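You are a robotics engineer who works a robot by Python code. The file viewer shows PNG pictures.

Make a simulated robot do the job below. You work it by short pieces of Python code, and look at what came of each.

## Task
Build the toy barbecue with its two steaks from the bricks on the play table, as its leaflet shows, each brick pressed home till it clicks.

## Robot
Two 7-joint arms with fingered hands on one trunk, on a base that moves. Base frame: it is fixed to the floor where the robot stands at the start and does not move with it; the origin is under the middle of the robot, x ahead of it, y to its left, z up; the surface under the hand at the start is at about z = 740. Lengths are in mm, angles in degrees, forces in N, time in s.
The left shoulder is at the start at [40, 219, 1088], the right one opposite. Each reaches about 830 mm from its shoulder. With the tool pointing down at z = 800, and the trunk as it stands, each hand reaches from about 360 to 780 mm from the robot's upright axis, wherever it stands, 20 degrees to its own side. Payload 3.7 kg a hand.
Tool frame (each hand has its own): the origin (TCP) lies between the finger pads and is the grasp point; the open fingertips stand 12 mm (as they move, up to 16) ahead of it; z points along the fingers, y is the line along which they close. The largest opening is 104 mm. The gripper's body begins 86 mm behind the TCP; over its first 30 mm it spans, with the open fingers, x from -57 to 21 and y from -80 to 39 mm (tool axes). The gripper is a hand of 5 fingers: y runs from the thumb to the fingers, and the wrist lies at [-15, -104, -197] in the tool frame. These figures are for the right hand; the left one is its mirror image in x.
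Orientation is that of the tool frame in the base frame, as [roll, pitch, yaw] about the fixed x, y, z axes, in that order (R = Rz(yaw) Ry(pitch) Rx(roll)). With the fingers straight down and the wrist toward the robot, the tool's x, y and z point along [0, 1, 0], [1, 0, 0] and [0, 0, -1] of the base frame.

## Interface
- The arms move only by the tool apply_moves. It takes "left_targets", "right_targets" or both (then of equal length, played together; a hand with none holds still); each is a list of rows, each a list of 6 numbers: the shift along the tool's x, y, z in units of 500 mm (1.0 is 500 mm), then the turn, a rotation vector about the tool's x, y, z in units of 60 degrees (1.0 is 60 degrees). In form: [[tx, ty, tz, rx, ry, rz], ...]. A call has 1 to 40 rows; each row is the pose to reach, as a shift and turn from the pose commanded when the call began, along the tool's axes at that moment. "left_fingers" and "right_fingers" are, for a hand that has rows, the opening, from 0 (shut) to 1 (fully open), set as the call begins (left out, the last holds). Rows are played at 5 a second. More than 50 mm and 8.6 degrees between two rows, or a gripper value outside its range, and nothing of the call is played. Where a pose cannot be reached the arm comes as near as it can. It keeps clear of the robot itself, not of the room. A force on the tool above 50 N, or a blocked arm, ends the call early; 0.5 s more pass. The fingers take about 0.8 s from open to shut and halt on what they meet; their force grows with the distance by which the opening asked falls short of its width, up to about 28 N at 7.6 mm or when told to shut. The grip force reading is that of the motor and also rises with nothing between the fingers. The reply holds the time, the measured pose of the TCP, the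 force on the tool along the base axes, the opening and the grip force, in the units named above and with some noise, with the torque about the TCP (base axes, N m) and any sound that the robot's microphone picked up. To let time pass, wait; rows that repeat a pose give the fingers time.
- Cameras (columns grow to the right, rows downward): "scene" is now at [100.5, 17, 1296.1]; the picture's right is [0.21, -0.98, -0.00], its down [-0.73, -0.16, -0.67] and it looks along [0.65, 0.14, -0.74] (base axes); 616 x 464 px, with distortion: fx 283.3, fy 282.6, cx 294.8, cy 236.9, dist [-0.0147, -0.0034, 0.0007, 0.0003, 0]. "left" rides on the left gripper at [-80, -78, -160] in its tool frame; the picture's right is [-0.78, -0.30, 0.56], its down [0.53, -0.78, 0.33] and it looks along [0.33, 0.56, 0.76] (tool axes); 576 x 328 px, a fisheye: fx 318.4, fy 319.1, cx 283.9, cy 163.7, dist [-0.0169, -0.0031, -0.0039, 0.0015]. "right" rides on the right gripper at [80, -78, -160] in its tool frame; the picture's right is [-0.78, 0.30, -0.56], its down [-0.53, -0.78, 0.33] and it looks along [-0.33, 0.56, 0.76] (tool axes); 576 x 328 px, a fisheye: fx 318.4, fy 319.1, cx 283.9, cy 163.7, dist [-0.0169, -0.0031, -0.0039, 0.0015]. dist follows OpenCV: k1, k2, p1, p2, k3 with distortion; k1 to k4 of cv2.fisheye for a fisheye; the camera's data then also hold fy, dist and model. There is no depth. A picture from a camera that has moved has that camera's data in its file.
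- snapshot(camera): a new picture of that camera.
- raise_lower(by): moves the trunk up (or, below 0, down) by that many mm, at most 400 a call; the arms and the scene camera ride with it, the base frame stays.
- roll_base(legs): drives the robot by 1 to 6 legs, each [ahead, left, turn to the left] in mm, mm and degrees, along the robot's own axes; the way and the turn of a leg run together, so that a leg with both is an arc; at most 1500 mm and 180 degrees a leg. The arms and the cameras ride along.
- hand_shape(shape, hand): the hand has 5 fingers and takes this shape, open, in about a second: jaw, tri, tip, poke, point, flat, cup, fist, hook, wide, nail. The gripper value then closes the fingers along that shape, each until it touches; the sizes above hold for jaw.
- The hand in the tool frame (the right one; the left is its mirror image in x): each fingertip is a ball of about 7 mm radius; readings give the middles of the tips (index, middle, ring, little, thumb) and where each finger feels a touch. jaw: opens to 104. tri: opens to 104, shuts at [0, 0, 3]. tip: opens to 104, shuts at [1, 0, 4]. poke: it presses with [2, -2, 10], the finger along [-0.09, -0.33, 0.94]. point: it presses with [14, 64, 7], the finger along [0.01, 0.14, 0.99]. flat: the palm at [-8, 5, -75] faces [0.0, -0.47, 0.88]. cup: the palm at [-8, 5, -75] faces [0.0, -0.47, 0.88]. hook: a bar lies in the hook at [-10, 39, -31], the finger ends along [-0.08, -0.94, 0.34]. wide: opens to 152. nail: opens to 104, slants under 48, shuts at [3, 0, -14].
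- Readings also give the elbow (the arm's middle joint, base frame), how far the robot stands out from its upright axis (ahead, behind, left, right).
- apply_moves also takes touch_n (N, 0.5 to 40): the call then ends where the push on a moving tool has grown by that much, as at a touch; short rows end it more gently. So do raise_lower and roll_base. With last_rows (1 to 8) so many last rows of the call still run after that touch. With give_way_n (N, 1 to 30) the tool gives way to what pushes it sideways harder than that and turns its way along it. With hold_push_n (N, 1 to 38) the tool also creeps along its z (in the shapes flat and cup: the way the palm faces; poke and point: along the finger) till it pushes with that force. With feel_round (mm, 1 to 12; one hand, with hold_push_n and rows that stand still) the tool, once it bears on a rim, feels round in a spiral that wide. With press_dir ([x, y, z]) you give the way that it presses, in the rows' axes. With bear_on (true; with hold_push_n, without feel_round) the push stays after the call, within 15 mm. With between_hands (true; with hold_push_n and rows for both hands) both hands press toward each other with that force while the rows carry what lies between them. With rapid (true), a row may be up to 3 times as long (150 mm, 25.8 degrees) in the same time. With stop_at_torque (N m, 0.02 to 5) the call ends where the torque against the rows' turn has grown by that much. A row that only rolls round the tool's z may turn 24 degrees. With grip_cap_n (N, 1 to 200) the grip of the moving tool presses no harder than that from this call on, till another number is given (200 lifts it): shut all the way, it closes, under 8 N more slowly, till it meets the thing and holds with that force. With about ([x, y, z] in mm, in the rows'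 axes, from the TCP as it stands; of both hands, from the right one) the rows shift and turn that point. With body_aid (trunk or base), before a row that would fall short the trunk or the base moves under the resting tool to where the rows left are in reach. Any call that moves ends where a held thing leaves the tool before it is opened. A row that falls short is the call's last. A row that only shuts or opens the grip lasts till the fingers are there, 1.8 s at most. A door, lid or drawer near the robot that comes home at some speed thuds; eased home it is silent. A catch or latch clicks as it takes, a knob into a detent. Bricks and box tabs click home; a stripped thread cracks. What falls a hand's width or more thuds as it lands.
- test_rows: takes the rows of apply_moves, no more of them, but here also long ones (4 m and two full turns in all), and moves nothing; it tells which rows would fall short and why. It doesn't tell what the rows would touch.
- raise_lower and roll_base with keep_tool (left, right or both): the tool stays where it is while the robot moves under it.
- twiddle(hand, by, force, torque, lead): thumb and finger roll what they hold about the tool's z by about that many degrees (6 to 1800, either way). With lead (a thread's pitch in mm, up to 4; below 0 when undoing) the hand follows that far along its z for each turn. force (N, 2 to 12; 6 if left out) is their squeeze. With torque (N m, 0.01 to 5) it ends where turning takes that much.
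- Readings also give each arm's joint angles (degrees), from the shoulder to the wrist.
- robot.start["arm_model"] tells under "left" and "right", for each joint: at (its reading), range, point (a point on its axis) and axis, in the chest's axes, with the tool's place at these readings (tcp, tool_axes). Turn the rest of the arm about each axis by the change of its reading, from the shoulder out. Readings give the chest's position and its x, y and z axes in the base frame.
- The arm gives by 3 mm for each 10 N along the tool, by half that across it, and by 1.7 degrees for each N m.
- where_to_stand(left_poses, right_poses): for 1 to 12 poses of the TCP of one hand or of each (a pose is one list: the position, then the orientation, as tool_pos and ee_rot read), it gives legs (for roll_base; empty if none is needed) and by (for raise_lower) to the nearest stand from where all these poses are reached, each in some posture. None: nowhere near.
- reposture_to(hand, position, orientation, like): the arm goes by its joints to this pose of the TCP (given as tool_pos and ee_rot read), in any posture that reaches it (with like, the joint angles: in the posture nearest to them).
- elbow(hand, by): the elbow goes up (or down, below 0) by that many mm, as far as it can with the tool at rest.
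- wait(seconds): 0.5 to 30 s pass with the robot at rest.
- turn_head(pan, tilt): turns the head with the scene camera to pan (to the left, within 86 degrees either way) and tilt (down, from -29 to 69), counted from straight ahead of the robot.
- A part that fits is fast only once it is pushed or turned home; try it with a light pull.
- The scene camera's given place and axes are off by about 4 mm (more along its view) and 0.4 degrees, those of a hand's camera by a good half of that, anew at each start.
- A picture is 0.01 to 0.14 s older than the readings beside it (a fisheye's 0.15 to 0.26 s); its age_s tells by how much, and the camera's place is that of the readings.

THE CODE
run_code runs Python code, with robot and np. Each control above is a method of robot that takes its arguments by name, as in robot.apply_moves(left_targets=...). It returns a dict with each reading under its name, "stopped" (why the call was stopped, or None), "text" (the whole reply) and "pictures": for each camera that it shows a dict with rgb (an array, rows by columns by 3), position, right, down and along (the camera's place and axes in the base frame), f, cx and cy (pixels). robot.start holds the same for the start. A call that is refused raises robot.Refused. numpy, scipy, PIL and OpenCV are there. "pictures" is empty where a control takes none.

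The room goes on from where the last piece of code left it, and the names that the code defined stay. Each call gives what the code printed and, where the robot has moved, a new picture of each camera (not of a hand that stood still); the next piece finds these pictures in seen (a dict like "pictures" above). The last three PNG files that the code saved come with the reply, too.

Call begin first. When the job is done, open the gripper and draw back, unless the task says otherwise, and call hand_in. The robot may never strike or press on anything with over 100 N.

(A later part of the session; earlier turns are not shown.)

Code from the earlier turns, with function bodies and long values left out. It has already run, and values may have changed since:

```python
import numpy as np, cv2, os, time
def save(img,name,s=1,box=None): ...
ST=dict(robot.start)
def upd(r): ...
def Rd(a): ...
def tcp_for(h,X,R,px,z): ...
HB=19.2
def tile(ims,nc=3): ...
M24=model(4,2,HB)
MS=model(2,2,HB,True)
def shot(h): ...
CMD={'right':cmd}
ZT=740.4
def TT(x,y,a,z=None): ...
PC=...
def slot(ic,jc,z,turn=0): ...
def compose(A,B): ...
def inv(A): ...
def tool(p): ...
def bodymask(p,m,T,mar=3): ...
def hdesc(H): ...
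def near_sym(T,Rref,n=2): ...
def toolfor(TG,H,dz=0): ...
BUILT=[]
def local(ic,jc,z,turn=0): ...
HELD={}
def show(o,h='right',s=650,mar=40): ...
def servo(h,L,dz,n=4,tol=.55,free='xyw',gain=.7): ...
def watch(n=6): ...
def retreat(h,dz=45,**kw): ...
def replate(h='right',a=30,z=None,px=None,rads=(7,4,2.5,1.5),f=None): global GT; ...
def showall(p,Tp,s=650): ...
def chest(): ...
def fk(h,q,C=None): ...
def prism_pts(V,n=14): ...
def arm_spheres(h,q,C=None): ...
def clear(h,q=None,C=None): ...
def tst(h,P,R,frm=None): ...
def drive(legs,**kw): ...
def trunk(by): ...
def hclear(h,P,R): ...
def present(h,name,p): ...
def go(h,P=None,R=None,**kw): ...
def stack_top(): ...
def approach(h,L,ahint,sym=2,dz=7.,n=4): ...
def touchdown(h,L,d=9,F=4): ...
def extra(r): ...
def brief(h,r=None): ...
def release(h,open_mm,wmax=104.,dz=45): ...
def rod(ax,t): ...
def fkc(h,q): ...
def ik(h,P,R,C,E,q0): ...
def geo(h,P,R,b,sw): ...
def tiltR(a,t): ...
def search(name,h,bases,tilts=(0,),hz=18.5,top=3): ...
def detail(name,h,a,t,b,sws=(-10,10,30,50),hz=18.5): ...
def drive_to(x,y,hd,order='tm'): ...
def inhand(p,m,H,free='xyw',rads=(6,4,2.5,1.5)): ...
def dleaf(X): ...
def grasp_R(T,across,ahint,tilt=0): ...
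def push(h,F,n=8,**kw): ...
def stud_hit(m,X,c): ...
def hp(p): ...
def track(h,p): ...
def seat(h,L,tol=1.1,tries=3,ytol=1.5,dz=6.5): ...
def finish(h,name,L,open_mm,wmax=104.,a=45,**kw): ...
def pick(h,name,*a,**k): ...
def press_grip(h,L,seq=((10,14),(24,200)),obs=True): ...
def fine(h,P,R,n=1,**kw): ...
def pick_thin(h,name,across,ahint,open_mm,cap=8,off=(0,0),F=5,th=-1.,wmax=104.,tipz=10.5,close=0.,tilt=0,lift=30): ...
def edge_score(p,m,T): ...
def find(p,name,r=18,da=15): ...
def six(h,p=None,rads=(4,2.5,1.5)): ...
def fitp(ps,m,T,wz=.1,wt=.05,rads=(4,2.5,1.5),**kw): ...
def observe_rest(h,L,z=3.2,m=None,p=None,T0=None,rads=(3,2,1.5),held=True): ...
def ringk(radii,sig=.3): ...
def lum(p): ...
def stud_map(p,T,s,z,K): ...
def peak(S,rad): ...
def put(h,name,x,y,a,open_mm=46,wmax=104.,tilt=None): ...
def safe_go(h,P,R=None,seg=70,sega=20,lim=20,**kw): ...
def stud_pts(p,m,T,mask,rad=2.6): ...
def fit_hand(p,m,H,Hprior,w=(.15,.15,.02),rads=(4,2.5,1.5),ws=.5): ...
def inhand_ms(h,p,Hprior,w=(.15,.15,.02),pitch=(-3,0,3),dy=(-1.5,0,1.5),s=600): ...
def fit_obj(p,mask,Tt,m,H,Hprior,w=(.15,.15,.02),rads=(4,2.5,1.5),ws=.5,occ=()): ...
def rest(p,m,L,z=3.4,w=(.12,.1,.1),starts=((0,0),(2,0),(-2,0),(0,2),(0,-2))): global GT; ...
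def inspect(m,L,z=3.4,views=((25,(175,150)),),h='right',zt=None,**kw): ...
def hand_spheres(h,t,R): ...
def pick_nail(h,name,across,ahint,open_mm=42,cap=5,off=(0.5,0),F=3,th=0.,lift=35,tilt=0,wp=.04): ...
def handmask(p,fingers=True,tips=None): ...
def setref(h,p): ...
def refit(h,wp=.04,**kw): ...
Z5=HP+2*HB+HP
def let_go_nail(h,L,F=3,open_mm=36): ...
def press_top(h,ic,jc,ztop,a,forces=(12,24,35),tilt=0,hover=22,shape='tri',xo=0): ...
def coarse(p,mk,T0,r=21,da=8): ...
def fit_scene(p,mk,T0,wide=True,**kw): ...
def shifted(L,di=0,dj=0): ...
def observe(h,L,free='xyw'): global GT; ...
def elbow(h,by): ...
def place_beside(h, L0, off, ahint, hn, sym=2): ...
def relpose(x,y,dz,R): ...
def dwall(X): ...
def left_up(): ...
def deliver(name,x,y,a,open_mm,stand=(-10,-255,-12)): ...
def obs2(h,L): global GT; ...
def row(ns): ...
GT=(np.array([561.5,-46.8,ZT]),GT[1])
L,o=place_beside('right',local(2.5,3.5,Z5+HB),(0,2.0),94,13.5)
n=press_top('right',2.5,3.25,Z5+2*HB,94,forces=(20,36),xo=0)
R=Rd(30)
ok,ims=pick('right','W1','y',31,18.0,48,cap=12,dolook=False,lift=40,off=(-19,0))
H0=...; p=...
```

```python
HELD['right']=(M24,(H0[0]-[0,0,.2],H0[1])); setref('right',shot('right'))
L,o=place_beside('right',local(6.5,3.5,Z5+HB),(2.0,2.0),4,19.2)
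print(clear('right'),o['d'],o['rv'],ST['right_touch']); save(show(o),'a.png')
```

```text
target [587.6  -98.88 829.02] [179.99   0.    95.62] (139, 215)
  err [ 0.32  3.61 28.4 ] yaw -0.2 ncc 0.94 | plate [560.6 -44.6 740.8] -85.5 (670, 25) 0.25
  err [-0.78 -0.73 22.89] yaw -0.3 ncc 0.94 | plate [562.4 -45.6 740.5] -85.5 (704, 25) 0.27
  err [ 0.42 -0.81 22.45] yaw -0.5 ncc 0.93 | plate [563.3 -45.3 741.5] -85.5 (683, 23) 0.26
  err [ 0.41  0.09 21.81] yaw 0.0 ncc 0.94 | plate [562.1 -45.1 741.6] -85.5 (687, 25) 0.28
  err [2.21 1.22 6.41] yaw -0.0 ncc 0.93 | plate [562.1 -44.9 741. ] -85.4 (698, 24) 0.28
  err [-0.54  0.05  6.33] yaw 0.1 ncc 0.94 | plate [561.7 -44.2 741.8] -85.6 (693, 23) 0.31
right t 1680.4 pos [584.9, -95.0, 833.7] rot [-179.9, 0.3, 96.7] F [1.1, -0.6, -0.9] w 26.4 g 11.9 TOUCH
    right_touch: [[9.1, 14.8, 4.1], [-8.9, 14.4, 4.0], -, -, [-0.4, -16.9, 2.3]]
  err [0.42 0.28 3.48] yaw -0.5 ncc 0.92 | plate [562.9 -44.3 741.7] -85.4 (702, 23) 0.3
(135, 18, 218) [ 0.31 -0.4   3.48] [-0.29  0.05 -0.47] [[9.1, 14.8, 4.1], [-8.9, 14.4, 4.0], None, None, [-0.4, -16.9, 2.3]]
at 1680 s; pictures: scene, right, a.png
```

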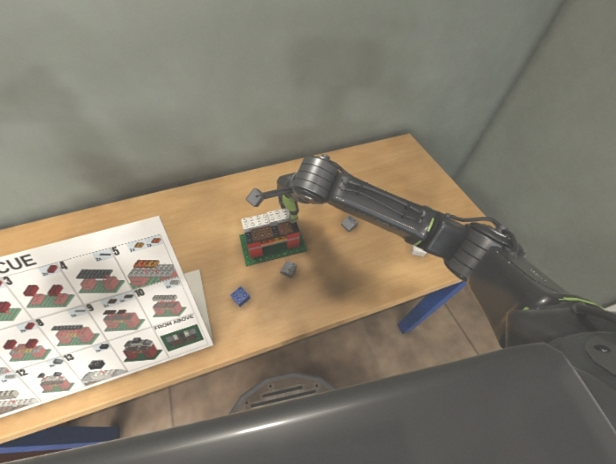

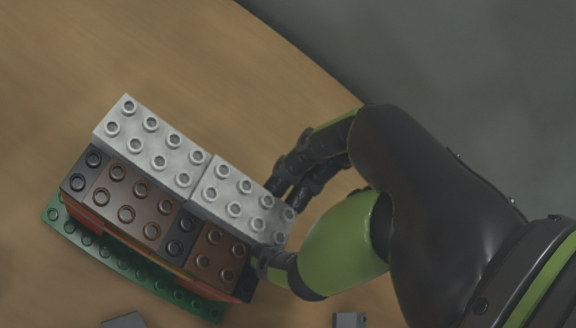

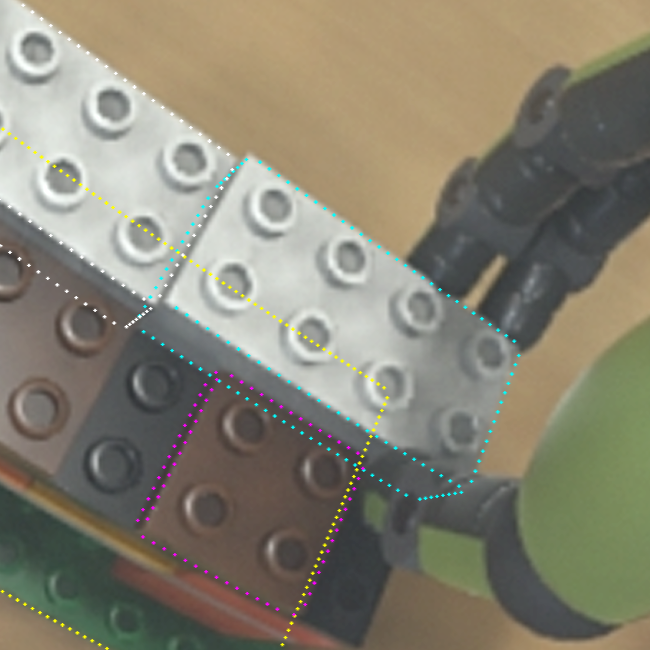

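```python
go('right',f=37/104,hold=4,q=True); retreat('right',30,q=True)
o,ims=inspect(M24,L,z=3.4,views=((10,(175,150)),(55,(165,150)))); save(tile(ims,2),'a.png')
```

```text
rest [-0.47  0.42  3.11] rot [-0.2  -0.08 -0.02] {'n': 127, 'med': 0.12, 'studs': 8, 'se': 0.27} | plate [562.63 -46.65 740.03] -85.32 (0.24, [0.1, 0.2])
  rest [-0.28 -0.05  3.63] rot [-0.29 -0.09  0.04] {'n': 158, 'med': 0.11, 'studs': 8, 'se': 0.24} | plate [563.66 -44.27 740.17] -85.38 (0.3, [0.1, 0.3])
at 1688 s; pictures: scene, right, a.png
```

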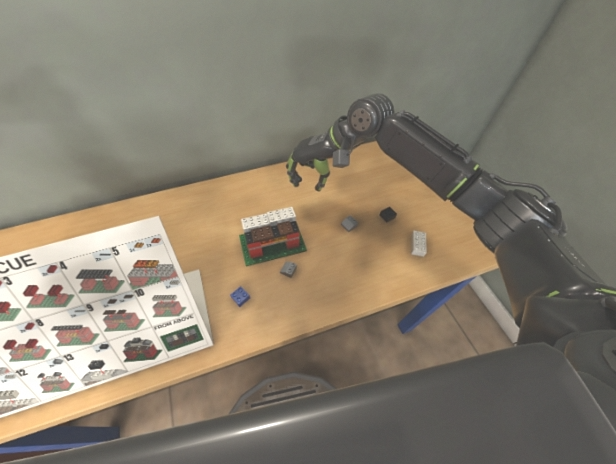

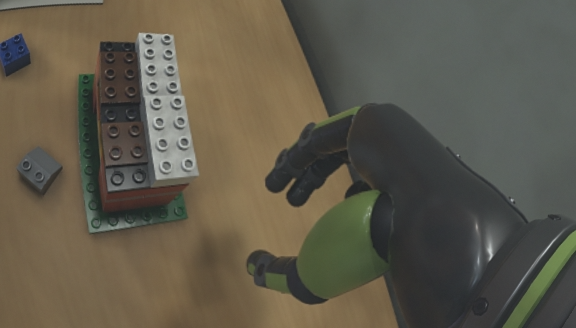

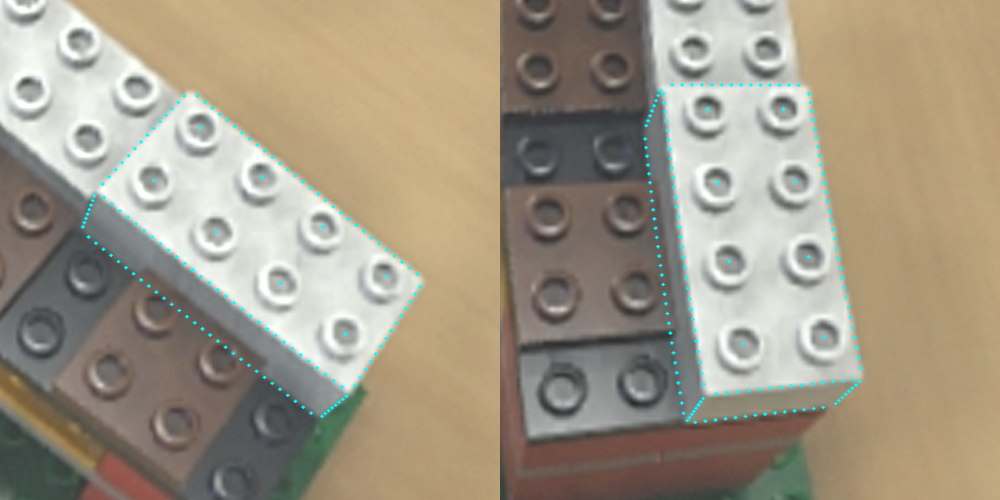

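```python
GT=(np.array([562.8,-45.3,ZT]),GT[1])
n=press_top('right',6.5,3.45,Z5+2*HB,5,forces=(14,25,35),xo=1.0); print('clicks',n)
go('right',CMD['right'][0]+[0,0,12],q=True); go('right',f=.5,hold=3,q=True)
o,ims=inspect(M24,L,z=0.5 if n else 1.5,views=((20,(175,150)),)); save(ims[0],'a.png')
```

```text
right t 1695.9 pos [580.6, -79.1, 844.7] rot [-179.6, -0.4, 95.2] F [-0.1, 0.1, 1.2] w 0.0 g 14.6 TOUCH
  touch at [ 0.72 -1.31  1.72]
 push 14 z [581.0, -78.7, 843.9] 843.9 F [-1.4, -2.3, 14.1] T [0.0, -0.01, -0.01]  
 push 25 z [583.2, -78.4, 840.1] 838.8 F [-1.0, -4.9, 23.7] T [0.12, -0.04, -0.06]  right_touch: [[7.0, 2.5, 4.5], -, -, -, -]
 push 35 z [582.3, -77.5, 838.5] 840.2 F [-6.1, -4.9, 35.2] T [0.05, -0.03, -0.03]  right_touch: [-, -, -, -, [-0.9, 2.6, -1.4]] | heard: click
 push 3 z [581.9, -78.3, 840.5] 840.6 F [1.8, -0.9, 3.5] T [0.02, 0.01, 0.03]  
clicks 1
  rest [-0.44  0.17  0.15] rot [-0.21 -0.34  0.04] {'n': 127, 'med': 0.14, 'studs': 8, 'se': 0.26} | plate [561.63 -43.26 740.12] -85.56 (0.23, [0.1, 0.2])
at 1709 s; pictures: scene, right, a.png
```

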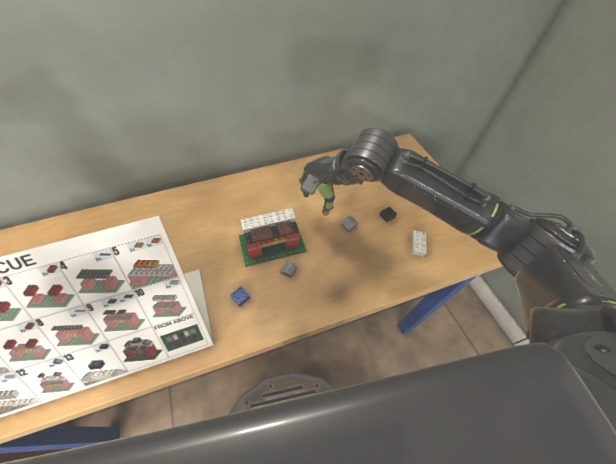

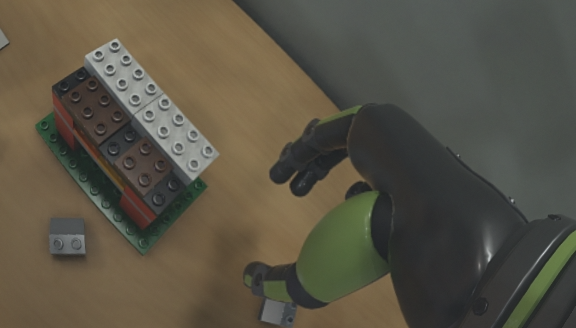

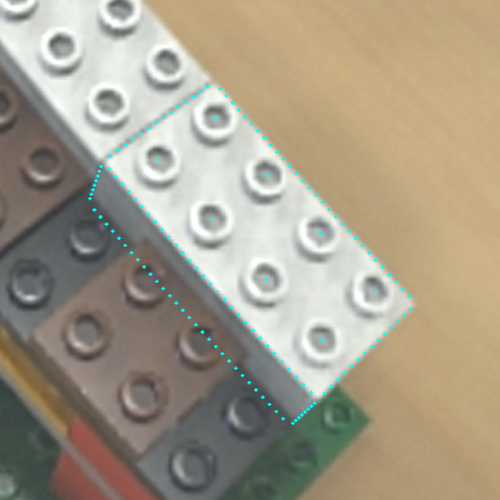

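```python
BUILT.append(('W1',M24,L))
safe_go('right',[560,-280,900],Rd(40))
drive_to(45,-110,0); print(CMD['right'][0])
R=Rd(60); P=tcp_for('right',PC['W3'][1][0],R,(205,160),830); print(P); safe_go('right',P,R)
p=shot('right'); im=find(p,'W3',r=15,da=15); save(im,'a.png')
```

```text
safe_go 303 wall 260 [45, 62, -44, 102, 78, -62, -11]
drive clearance leaflet [291 387] wall [403 263]
base [52.1, -115.9, -0.3] t 1713.2 None 
[ 538.02 -398.96  901.82]
[ 486.73 -479.85  830.  ]
safe_go 533 wall 357 [31, 70, -41, 91, 103, -59, -57]
find W3 [ 482.85 -415.35  740.4 ] -25.1 0.39 181 0.14
at 1716 s; pictures: scene, right, left, a.png
```

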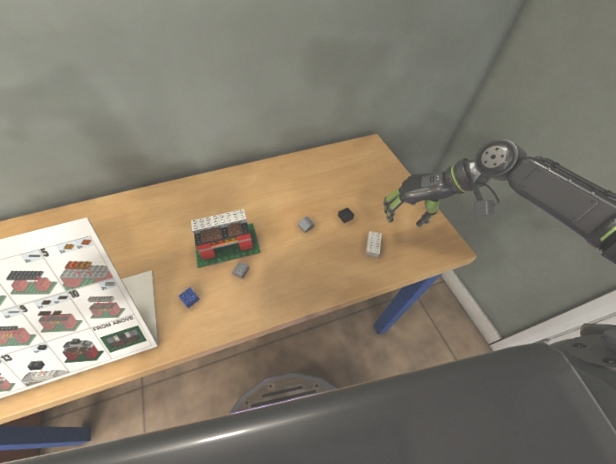

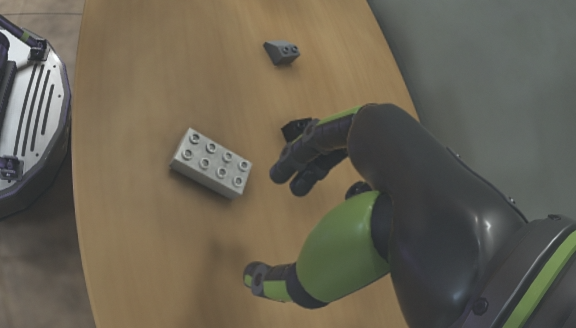

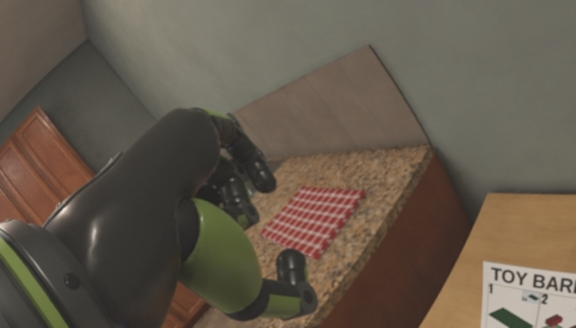

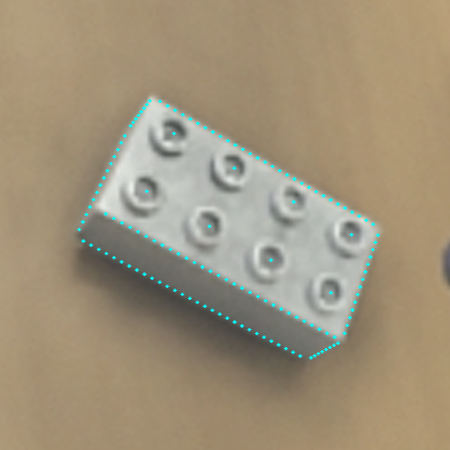

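```python
ok,ims=pick('right','W3','y',65,16.5,50,cap=12,dolook=False,lift=60)
print(ok,clear('right')); save(tile(ims),'a.png')
if ok:
    safe_go('right',[540,-330,910],Rd(15)); drive_to(65,15,0); print(CMD['right'][0])
```

```text
grasp [ 482.85 -415.35  756.9 ] 64.9 clear (502, 353)
safe_go 499 wall 355 [30, 62, -45, 94, 94, -56, -54]
  seen W3 [-2.27 -0.14  0.  ] 0.2 157 210 0.16
  seen W3 [-1.51 -1.21  0.  ] 0.4 158 205 0.12
right t 1721.0 pos [482.3, -416.7, 758.5] rot [-179.7, 0.2, 155.0] F [-0.4, -0.3, 0.2] w 23.1 g 12.0 
    right_touch: [[10.0, 14.6, 5.3], [-8.6, 15.6, 3.8], -, -, [-0.2, -16.9, 2.8]]
right t 1723.2 pos [482.8, -416.8, 818.2] rot [-179.7, 0.1, 155.0] F [0.3, 0.2, -0.3] w 22.6 g 12.3 
    right_touch: [[9.7, 14.7, 5.0], [-7.6, 14.7, 4.0], -, -, [0.6, -17.2, 2.7]]
[757.9 757.6 758.5 756.9] H [ 1.38 -1.35 17.34] [   0.11    0.26 -177.68] 125 0.18
True (502, 24, 355)
safe_go 387 wall 290 [46, 52, -46, 115, 48, -75, 35]
drive clearance leaflet [296 258] wall [396 262]
base [59.8, 17.3, -0.1] t 1728.4 None right_touch: [[8.3, 14.7, 3.6], [-8.7, 15.0, 3.6], -, -, [1.4, -17.1, 2.5]]
[ 552.42 -195.55  911.27]
at 1728 s; pictures: scene, right, left, a.png
```

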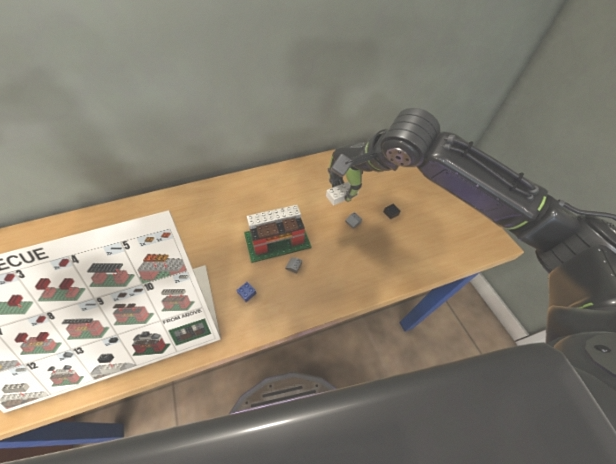

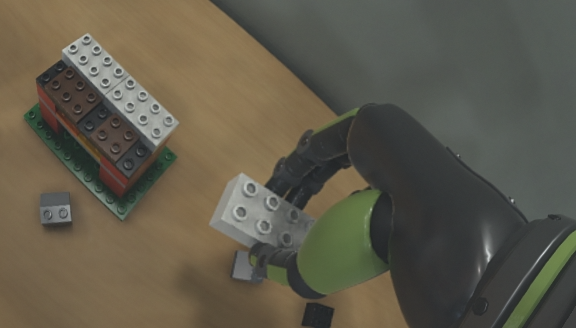

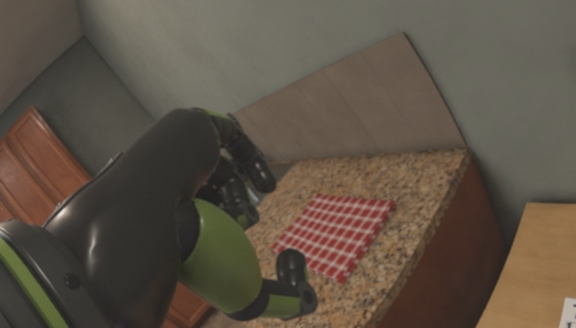

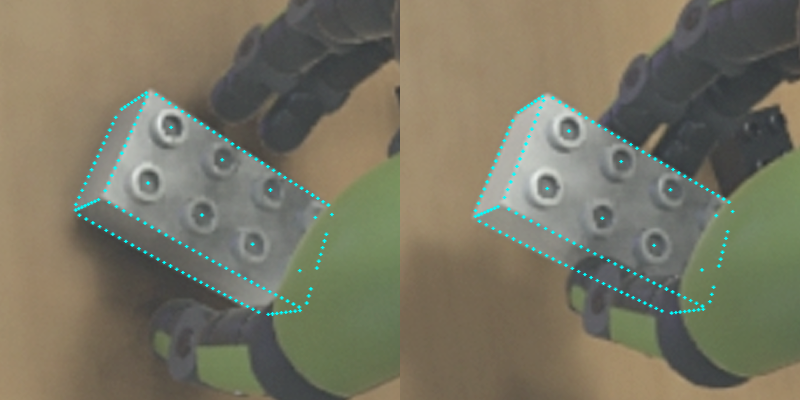

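```python
p=shot('right'); print(ST['right_grip_width']); H0=HELD['right'][1]
H1,inf=inhand(p,M24,H0); print(hdesc(H1),inf['n'],inf['med'])
im=inhand_ms('right',p,H1,w=(.15,.15,.06),s=650); print(hdesc(HELD['right'][1]))
HELD['right']=(M24,H1); setref('right',p)
L,o=approach('right',local(4.5,3.5,Z5+2*HB),4,dz=7.)
ok,o=seat('right',L,tol=1.0); print(ok)
save(tile([im,show(o)],2),'a.png')
```

```text
23.1
('H', array([ 1.03, -1.17, 17.34]), array([   0.1 ,    0.26, -179.24])) 126 0.14
  107.3 [ 1.14 -1.53 16.72] tilt in tool [0.38 0.09 0.1 ] {'n': 121, 'med': 0.19, 'studs': 6, 'se': 0.69}
  107.3 [ 1.14 -1.53 16.72] tilt in tool [0.38 0.09 0.1 ] {'n': 121, 'med': 0.19, 'studs': 6, 'se': 0.69}
('H', array([ 1.14, -1.53, 16.72]), array([  -0.27,    0.35, -179.35]))
target [578.83 -42.89 847.34] [-179.9     0.26   93.69] (79, 218)
  err [ 1.44  0.24 14.1 ] yaw 1.4 ncc 0.90 | plate [561.3 -42.6 741.1] -85.7 (690, 20) 0.35
  err [ 0.11 -0.73  8.04] yaw 0.1 ncc 0.90 | plate [561.3 -44.4 740.8] -85.6 (699, 19) 0.31
  err [ 0.34 -0.36  7.46] yaw -0.3 ncc 0.90 | plate [561.6 -43.  741. ] -85.7 (652, 19) 0.35
right t 1736.5 pos [577.7, -43.8, 852.1] rot [-180.0, 0.1, 92.1] F [-1.3, -0.2, 1.1] w 23.0 g 12.1 TOUCH
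    right_touch: [[8.0, 13.9, 4.5], [-9.6, 14.7, 4.3], -, -, [0.1, -17.5, 2.7]]
  err [ 1.31 -1.1   3.09] yaw -0.2 ncc 0.88 | plate [560.6 -43.5 741.1] -85.7 (655, 22) 0.4
  err [ 0.1  -1.32  7.66] yaw 0.5 ncc 0.89 | plate [561.2 -43.2 741.4] -85.8 (637, 17) 0.4
  err [ 0.35 -0.87  6.54] yaw 0.5 ncc 0.89 | plate [561.6 -43.3 741.4] -85.8 (658, 20) 0.45
  err [0.9  0.26 5.99] yaw -0.2 ncc 0.89 | plate [561.7 -42.4 741.2] -86.0 (668, 20) 0.38
  err [0.03 0.02 6.06] yaw -0.4 ncc 0.89 | plate [561.8 -43.1 741.2] -85.8 (637, 20) 0.35
right t 1741.4 pos [578.3, -41.8, 852.2] rot [-179.7, 0.4, 91.3] F [1.3, 0.5, 0.5] w 23.0 g 12.0 TOUCH
    right_touch: [[7.9, 13.7, 4.5], [-9.0, 14.6, 3.9], -, -, [-0.4, -16.7, 3.1]]
  err [-0.14  0.44  2.9 ] yaw -0.2 ncc 0.89 | plate [560.6 -43.4 740.9] -85.8 (634, 22) 0.37
True
at 1741 s; pictures: scene, right, a.png
```

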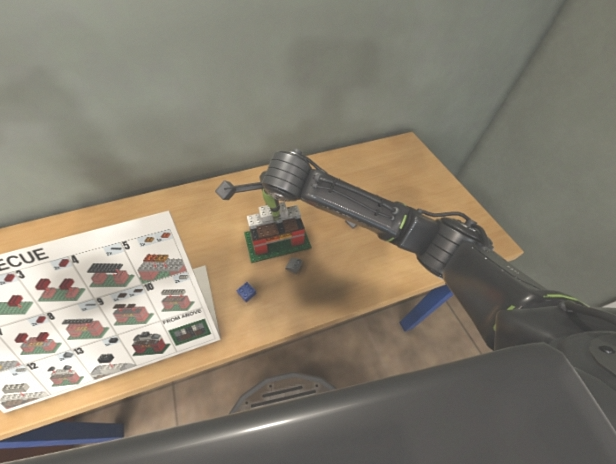

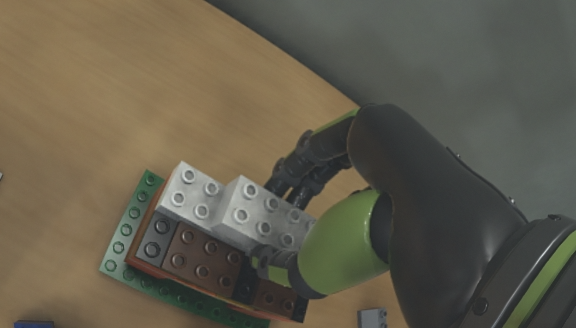

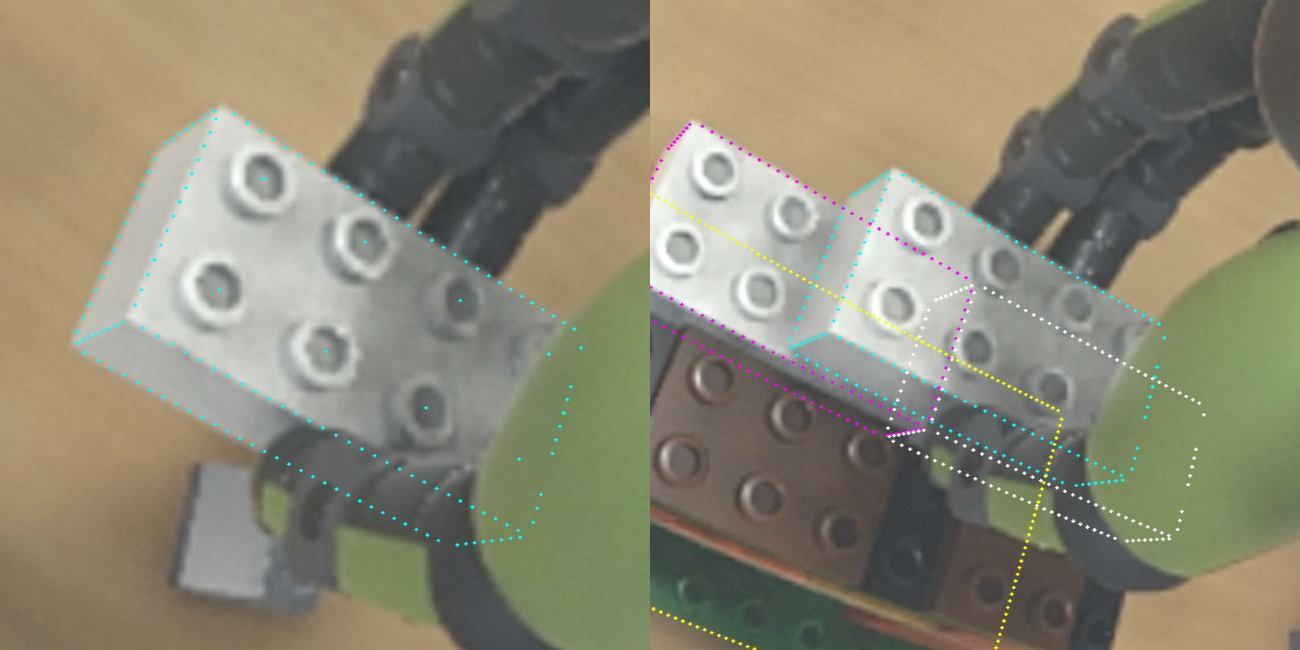

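```python
ck=press_grip('right',L,obs=False,seq=((10,14),(22,200))); print(ck); o=obs2('right',L)
release('right',44,dz=35)
o,ims=inspect(M24,L,z=0 if ck else 2,views=((15,(175,150)),(55,(165,150)))); save(tile(ims,2),'a.png')
```

```text
push 10 z [579.4, -42.4, 849.6] 849.6 F [1.4, -1.4, 11.6] T [0.06, 0.0, 0.02]  right_touch: [[9.1, 13.5, 3.4], [-9.5, 15.0, 4.1], -, -, [-0.3, -16.7, 2.7]]
 push 22 z [580.2, -42.1, 845.1] 845.7 F [-3.5, -2.0, 22.9] T [-0.01, 0.1, -0.06]  right_touch: [[8.1, 14.1, 3.3], [-8.8, 14.4, 3.9], -, -, [-0.8, -18.0, 3.2]] | heard: click
True
  err [ 1.08  2.2  -2.65] yaw 0.8 ncc 0.83 | plate [561.3 -43.6 741.4] -85.9 (606, 19) 0.39
 push 2 z [579.8, -41.6, 845.6] 845.7 F [-1.0, 0.3, 1.6] T [0.0, -0.01, -0.03]  right_touch: [[8.5, 14.0, 3.5], [-9.0, 15.1, 2.8], -, -, [-1.4, -17.4, 3.1]]
  rest [-0.28  0.16  0.3 ] rot [-0.17 -0.16  0.17] {'n': 177, 'med': 0.21, 'studs': 8, 'se': 0.29} | plate [561.76 -44.46 741.19] -85.62 (0.28, [0.2, 0.4])
  rest [-0.62 -0.03  0.25] rot [ 0.18 -0.26  0.3 ] {'n': 171, 'med': 0.19, 'studs': 8, 'se': 0.19} | plate [561.61 -45.41 741.1 ] -85.83 (0.41, [0.3, -0.4])
at 1753 s; pictures: scene, right, a.png
```

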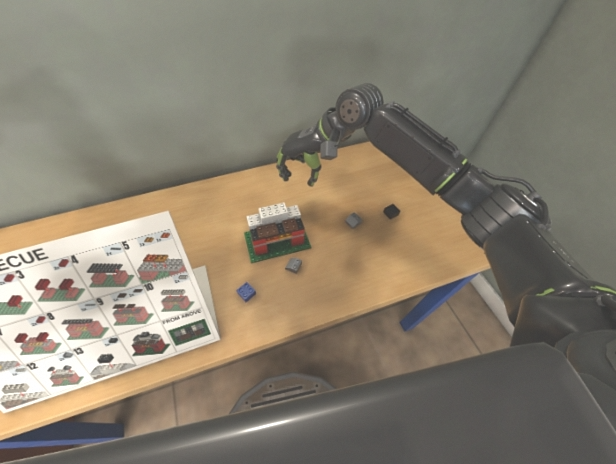

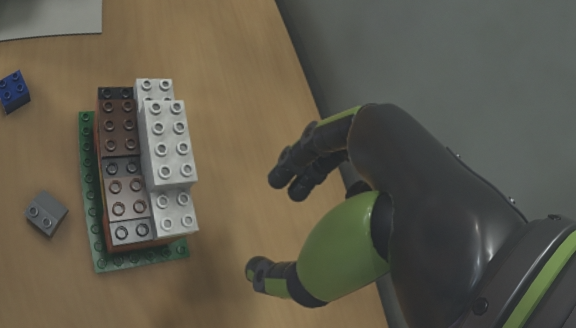

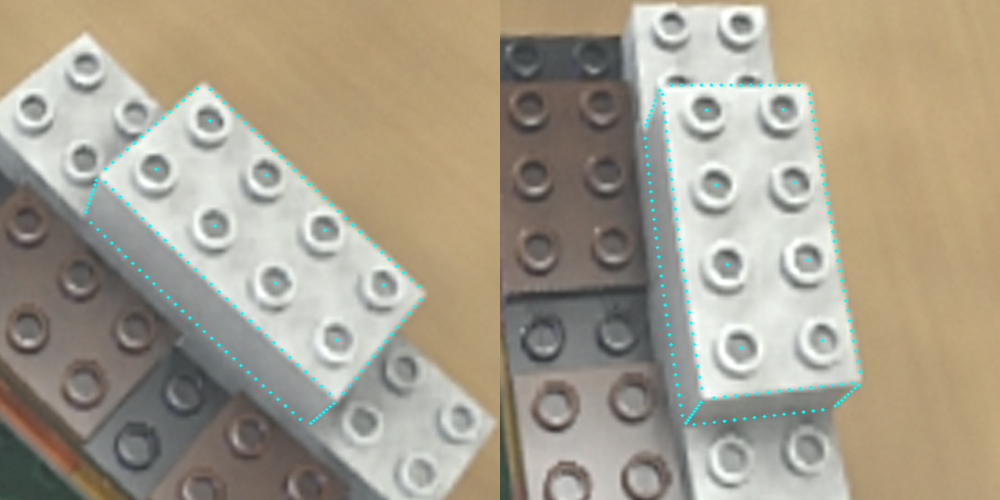

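```python
BUILT.append(('W3',M24,L))
R=Rd(25); P=tcp_for('right',PC['S1'][1][0],R,(205,160),820); safe_go('right',[P[0],P[1],890],R,f=48/104); safe_go('right',P,R)
p=shot('right'); ims=[find(p,'S1',r=9,da=10)]
try: ims.append(find(p,'black',r=12,da=15))
except Exception as e: print(e)
save(tile(ims,2),'a.png')
```

```text
safe_go 283 wall 272 [38, 67, -40, 102, 72, -56, 0]
safe_go 390 wall 273 [32, 64, -43, 97, 68, -48, -2]
find S1 [ 579.93 -260.4   740.4 ] 114.9 0.44 128 0.11
find black [ 588.59 -376.24  740.4 ] 18.0 0.19 30 0.03
at 1758 s; pictures: scene, right, a.png
```

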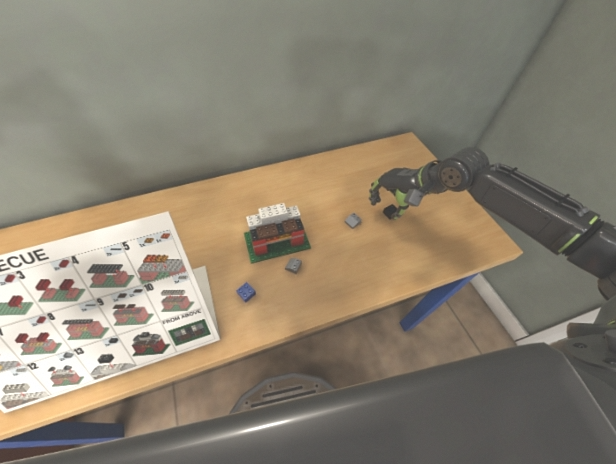

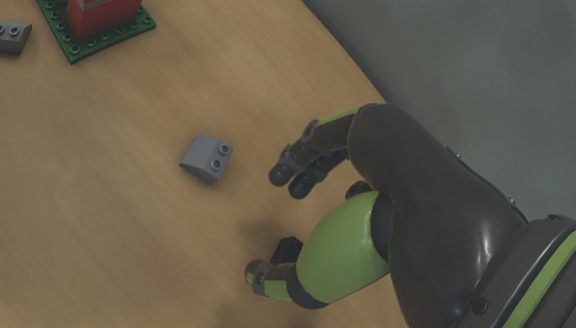

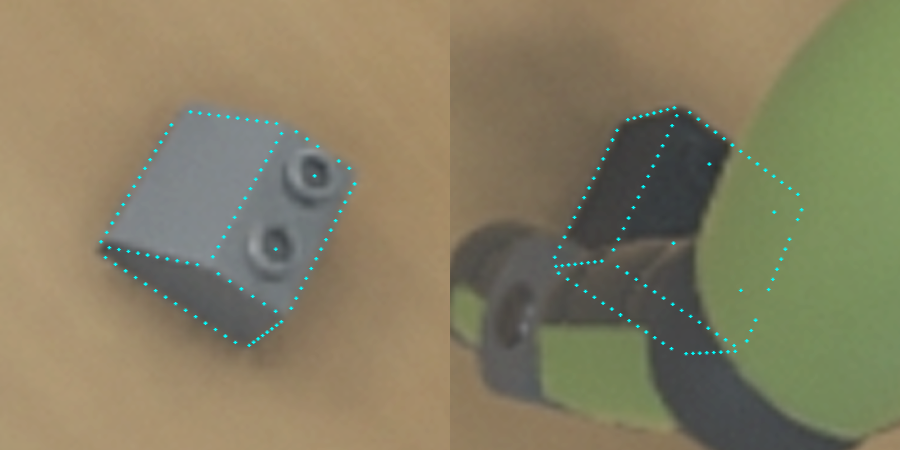

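```python
ok,ims=pick('right','S1','y',25,14.0,46,cap=10,dolook=False,lift=45,off=(-3.5,0))
print(ok,clear('right'))
if ok:
    p=shot('right'); H0=HELD['right'][1]; ims.append(inhand_ms('right',p,H0,w=(.15,.15,.04),s=400)); print(hdesc(HELD['right'][1]))
save(tile(ims),'a.png')
```

```text
grasp [ 581.4  -263.57  754.4 ] 24.9 clear (331, 236)
safe_go 332 wall 237 [35, 52, -46, 92, 57, -50, 3]
  seen S1 [-1.18  0.48  0.  ] 0.2 135 150 0.17
  seen S1 [0.09 0.06 0.  ] 0.5 117 150 0.21
right t 1763.6 pos [580.1, -263.0, 755.3] rot [179.9, 0.1, 115.4] F [0.7, -0.4, 0.8] w 26.6 g 9.6 
    right_touch: [[8.8, 13.1, 4.6], [-8.9, 14.0, 3.3], -, -, [0.1, -18.5, 3.9]]
right t 1765.3 pos [579.9, -262.9, 800.8] rot [179.9, 0.2, 115.4] F [0.7, -0.1, -0.5] w 26.1 g 10.1 
    right_touch: [[9.3, 13.5, 4.6], [-9.1, 14.0, 4.2], -, -, [0.3, -18.0, 3.5]]
[755.1 755.4 755.3 754.4] H [ 3.34 -2.23 14.62] [ 0.14 -0.2   0.7 ] 92 0.27
True (331, 18, 240)
  56.1 [ 3.81 -2.41 14.07] tilt in tool [-0.07  2.08 -0.51] {'n': 87, 'med': 0.16, 'studs': 2, 'se': 1.69}
  56.1 [ 3.81 -2.41 14.07] tilt in tool [-0.07  2.08 -0.51] {'n': 87, 'med': 0.16, 'studs': 2, 'se': 1.69}
('H', array([ 3.81, -2.41, 14.07]), array([ 0.03, -2.29,  1.22]))
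at 1765 s; pictures: scene, right, a.png
```

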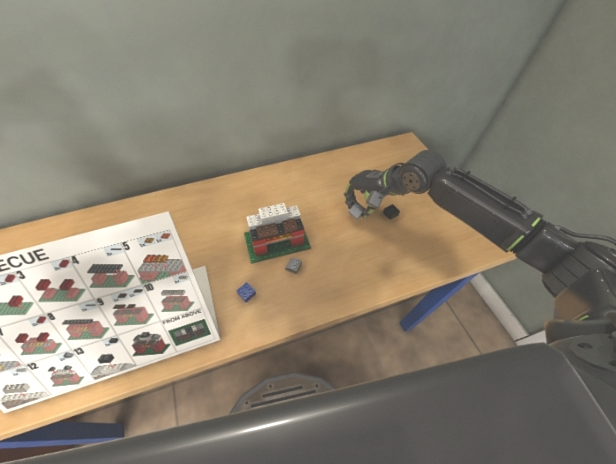

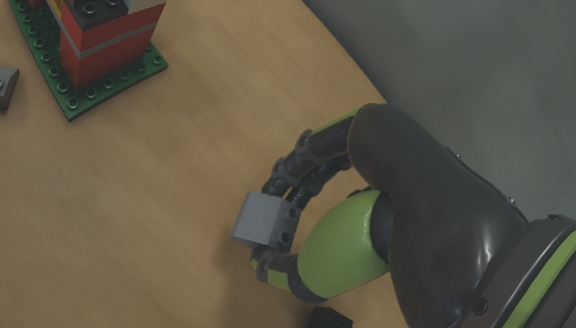

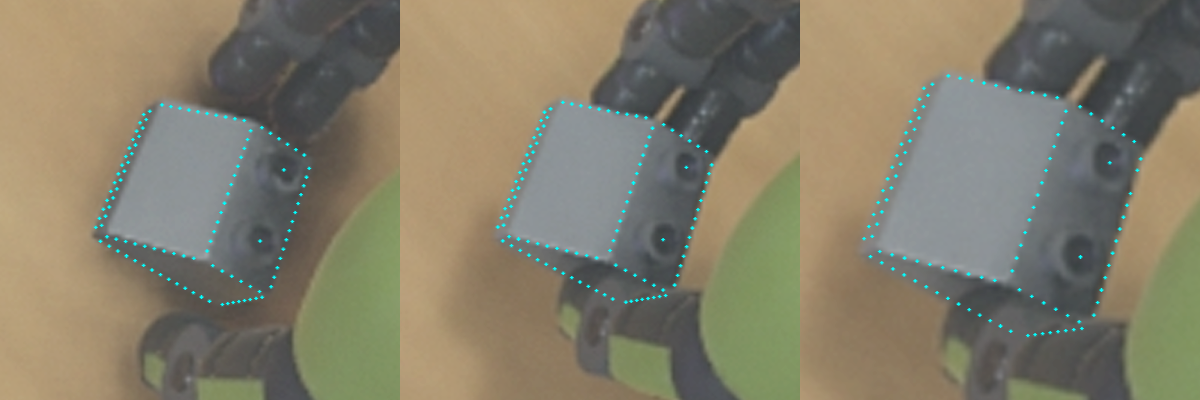

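```python
HELD['right']=(MS,H0); setref('right',shot('right')); print(ST['right_fingertips'])
ft=np.array(ST['right_fingertips'],float); assert all((t[2]+7<-12) or (t[1]-7>18) for t in ft[2:4])
L,o=place_beside('right',local(1.5,3.5,Z5+2*HB,180),(-2.0,0),4,19.2,sym=1)
print(clear('right'),o['d'],o['rv']); save(show(o),'a.png')
```

```text
[[9.1, 17.7, 4.4], [-9.4, 19.6, 4.5], [-25.2, -3.9, -64.9], [-36.7, -5.0, -70.0], [0.2, -22.6, 3.4]]
target [576.33   2.46 844.64] [179.86   0.2   93.46] (34, 215)
  err [ 0.98  1.36 31.6 ] yaw -2.6 ncc 0.75 | plate [561.2 -43.6 741. ] -85.7 (599, 9) 0.24
   coarse shift [ 3.  -1.5] 2.5
  err [ 1.71 -0.98 22.73] yaw -0.8 ncc 0.79 | plate [562.2 -44.2 740.9] -85.6 (700, 10) 0.27
  err [ 0.41  0.41 21.3 ] yaw 0.5 ncc 0.81 | plate [561.6 -44.6 740.8] -85.5 (663, 12) 0.24
  err [ 0.6   0.34 21.99] yaw 0.2 ncc 0.80 | plate [561.1 -43.3 741. ] -85.7 (625, 12) 0.24
   coarse shift [1.5 0. ] 2.5
  err [-1.09 -0.24  6.27] yaw 1.9 ncc 0.73 | plate [560.3 -42.4 740.6] -85.4 (611, 11) 0.24
  err [-0.43 -0.2   6.92] yaw -0.2 ncc 0.71 | plate [561.2 -44.1 741. ] -85.8 (574, 11) 0.32
right t 1779.5 pos [577.2, 2.8, 848.3] rot [180.0, 0.2, 94.8] F [0.9, -0.3, -0.3] w 24.6 g 9.7 TOUCH
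    right_touch: [[7.9, 13.2, 4.7], [-7.8, 13.1, 4.0], -, -, [0.2, -17.7, 2.6]]
   coarse shift [3. 0.] 2.5
  err [0.21 1.03 2.45] yaw -0.8 ncc 0.73 | plate [560.7 -43.4 740.9] -85.2 (567, 11) 0.27
(35, 18, 217) [ 1.04 -0.13  2.45] [-0.08 -0.01 -0.84]
at 1780 s; pictures: scene, right, a.png
```

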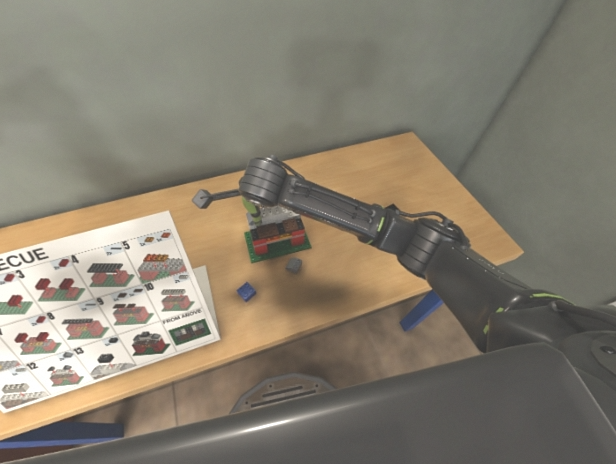

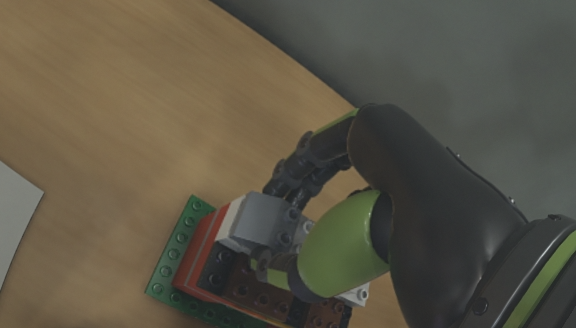

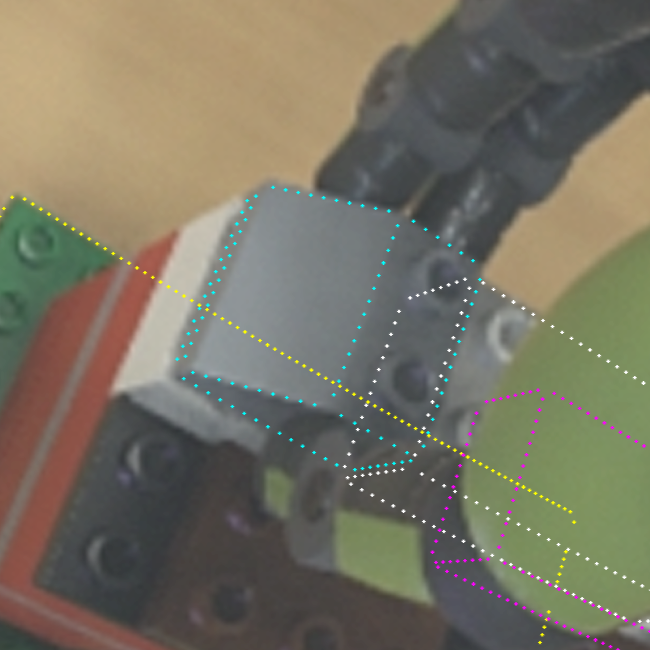

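```python
o=obs2('right',L)
for k in range(3):
    if np.hypot(*o['d'][:2])<.75: break
    go('right',CMD['right'][0]+[0,0,2.5]-o['d']*[.7,.7,0],step=2,hold=2,q=True)
    r=go('right',CMD['right'][0]-[0,0,6],step=1,touch_n=3,q=True); o=obs2('right',L)
save(show(o),'a.png')
```

```text
err [0.22 1.07 2.43] yaw -1.0 ncc 0.72 | plate [560.7 -43.4 740.9] -85.2 (571, 13) 0.26
right t 1782.2 pos [575.9, 3.5, 847.5] rot [179.9, 0.2, 94.8] F [-0.6, 0.1, -0.4] w 24.6 g 10.0 TOUCH
    right_touch: [[8.6, 12.9, 3.9], [-7.7, 13.4, 4.2], -, -, [0.2, -18.0, 3.1]]
  err [0.13 1.06 3.11] yaw -1.1 ncc 0.70 | plate [560.  -43.1 741. ] -85.0 (581, 8) 0.29
right t 1784.7 pos [573.6, 2.3, 848.9] rot [179.9, 0.3, 94.8] F [0.3, 0.5, -1.3] w 25.1 g 9.8 TOUCH
    right_touch: [[8.7, 12.8, 4.0], [-9.4, 12.4, 4.1], -, -, [0.0, -18.2, 3.6]]
  err [0.46 0.97 2.28] yaw -2.1 ncc 0.76 | plate [560.9 -42.5 740.9] -84.3 (540, 10) 0.25
right t 1787.3 pos [574.6, 3.0, 848.4] rot [179.9, 0.3, 94.8] F [0.2, 0.4, -0.1] w 25.1 g 9.7 TOUCH
    right_touch: [[9.1, 12.7, 3.8], [-8.4, 12.9, 3.9], -, -, [-0.4, -18.0, 2.7]]
  err [0.55 1.45 2.29] yaw -2.3 ncc 0.79 | plate [560.4 -42.3 740.9] -84.2 (548, 10) 0.29
at 1787 s; pictures: scene, a.png
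```

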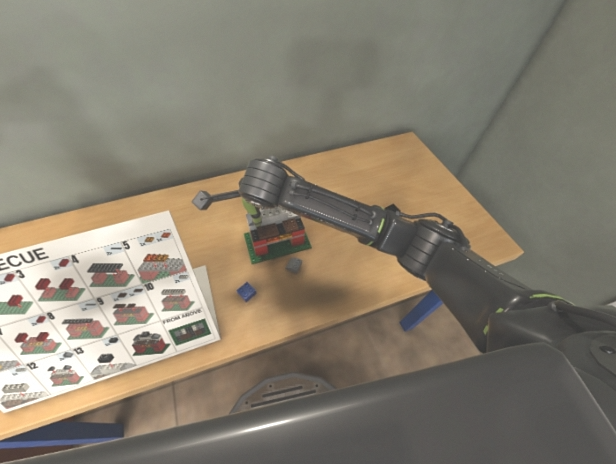

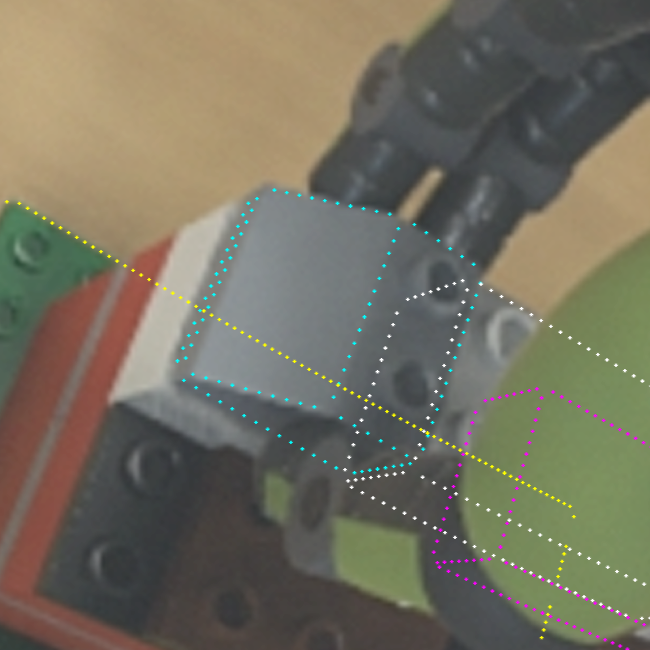

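```python
go('right',CMD['right'][0]+[0,0,4.5],step=2,hold=2,q=True)
_obs=observe; observe=lambda h,L,free='xyw': obs2(h,L)
o=servo('right',shifted(L,-.5,0),6.5,n=4); o=touchdown('right',L,d=8,F=3)
observe=_obs
save(show(o),'a.png')
```

```text
err [0.42 1.69 5.61] yaw -2.0 ncc 0.74 | plate [559.2 -43.2 740.9] -84.1 (556, 8) 0.25
  err [1.01 0.36 6.43] yaw 0.2 ncc 0.73 | plate [558.4 -42.3 740.9] -83.8 (607, 10) 0.2
  err [-0.25  0.98  6.46] yaw 0.3 ncc 0.74 | plate [558.5 -43.3 740.7] -83.8 (586, 9) 0.27
  err [-0.17  0.58  6.18] yaw -1.8 ncc 0.76 | plate [557.8 -42.8 740.7] -83.9 (594, 12) 0.26
  err [-0.59 -0.38  7.01] yaw 0.7 ncc 0.74 | plate [558.7 -43.3 740.5] -83.9 (632, 12) 0.24
right t 1793.7 pos [570.9, 3.8, 849.3] rot [179.8, 0.1, 97.8] F [1.3, 0.2, -0.1] w 25.6 g 10.1 TOUCH
    right_touch: [[8.7, 13.5, 4.7], [-9.4, 13.2, 4.7], -, -, [-1.1, -18.9, 3.6]]
  err [-0.2  -0.84  2.57] yaw 1.8 ncc 0.70 | plate [558.7 -43.5 740.8] -83.9 (616, 12) 0.26
at 1794 s; pictures: scene, right, a.png
```

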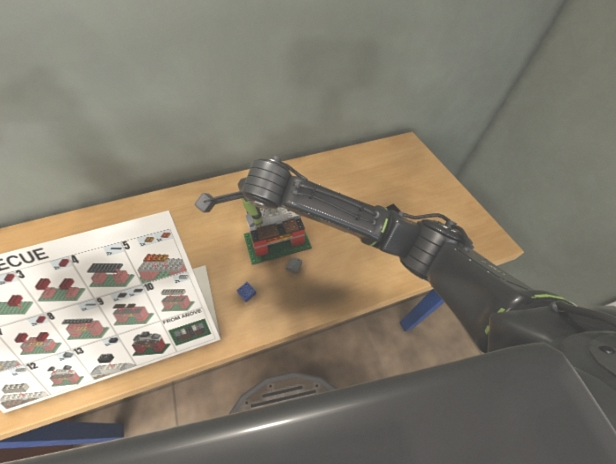

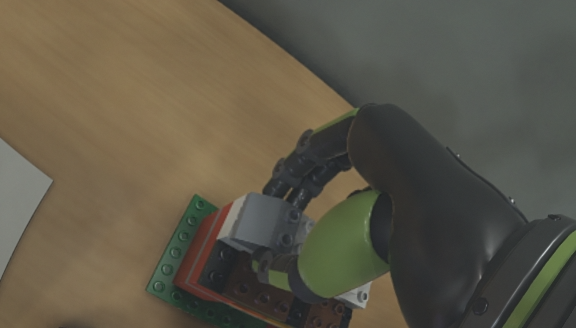

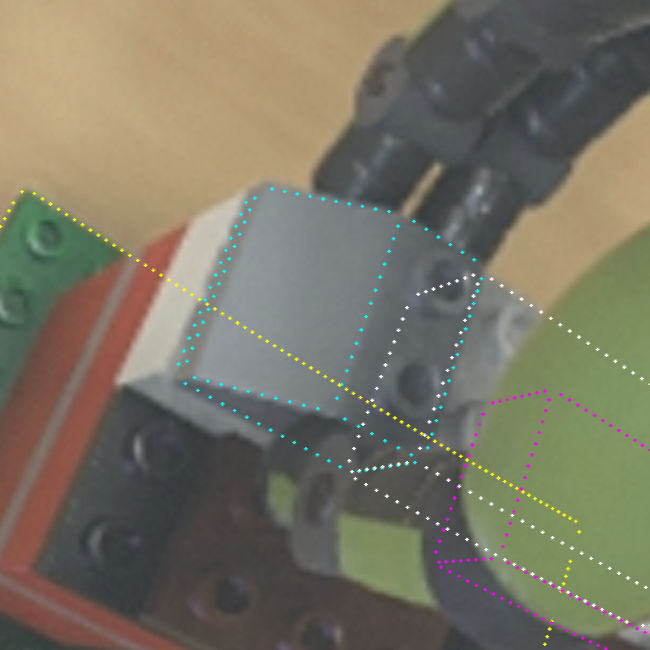

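```python
ck=press_grip('right',L,obs=False,seq=((8,14),(20,200))); print(ck); o=obs2('right',L)
release('right',42,dz=35)
o,ims=inspect(MS,L,z=0 if ck else 2,views=((10,(175,150)),(55,(165,150)))); save(tile(ims,2),'a.png')
```

```text
push 8 z [571.0, 4.7, 847.5] 847.3 F [-0.5, -1.0, 8.3] T [0.01, 0.0, -0.02]  right_touch: [[8.5, 13.1, 4.2], [-9.4, 13.4, 4.0], -, -, [0.1, -18.9, 2.4]]
 push 20 z [571.7, 5.7, 846.1] 847.3 F [-4.2, -2.5, 20.6] T [0.0, 0.1, 0.01]  right_touch: [[8.6, 13.6, 3.8], [-10.0, 13.7, 3.5], -, -, [-1.5, -17.7, 2.8]]
False
  err [-0.01  0.56  2.1 ] yaw 2.7 ncc 0.76 | plate [558.8 -42.2 740.9] -83.8 (598, 10) 0.29
 push 2 z [570.6, 4.3, 847.3] 847.8 F [-0.7, -0.2, 3.7] T [0.05, -0.02, 0.01]  right_touch: [[7.7, 12.2, 3.5], [-10.1, 14.0, 3.7], -, -, [-1.6, -18.8, 2.6]]
  rest [-0.9  -0.7   2.65] rot [0.04 0.58 3.31] {'n': 109, 'med': 0.53, 'studs': 2, 'se': 0.23} | plate [558.29 -43.37 741.07] -83.84 (0.23, [-0.2, 0.7])
  rest [-2.66 -1.4   2.74] rot [0.05 2.24 3.13] {'n': 112, 'med': 0.42, 'studs': 2, 'se': 0.39} | plate [558.9  -42.66 740.76] -84.04 (0.33, [0.3, 0.1])
at 1806 s; pictures: scene, right, a.png
```

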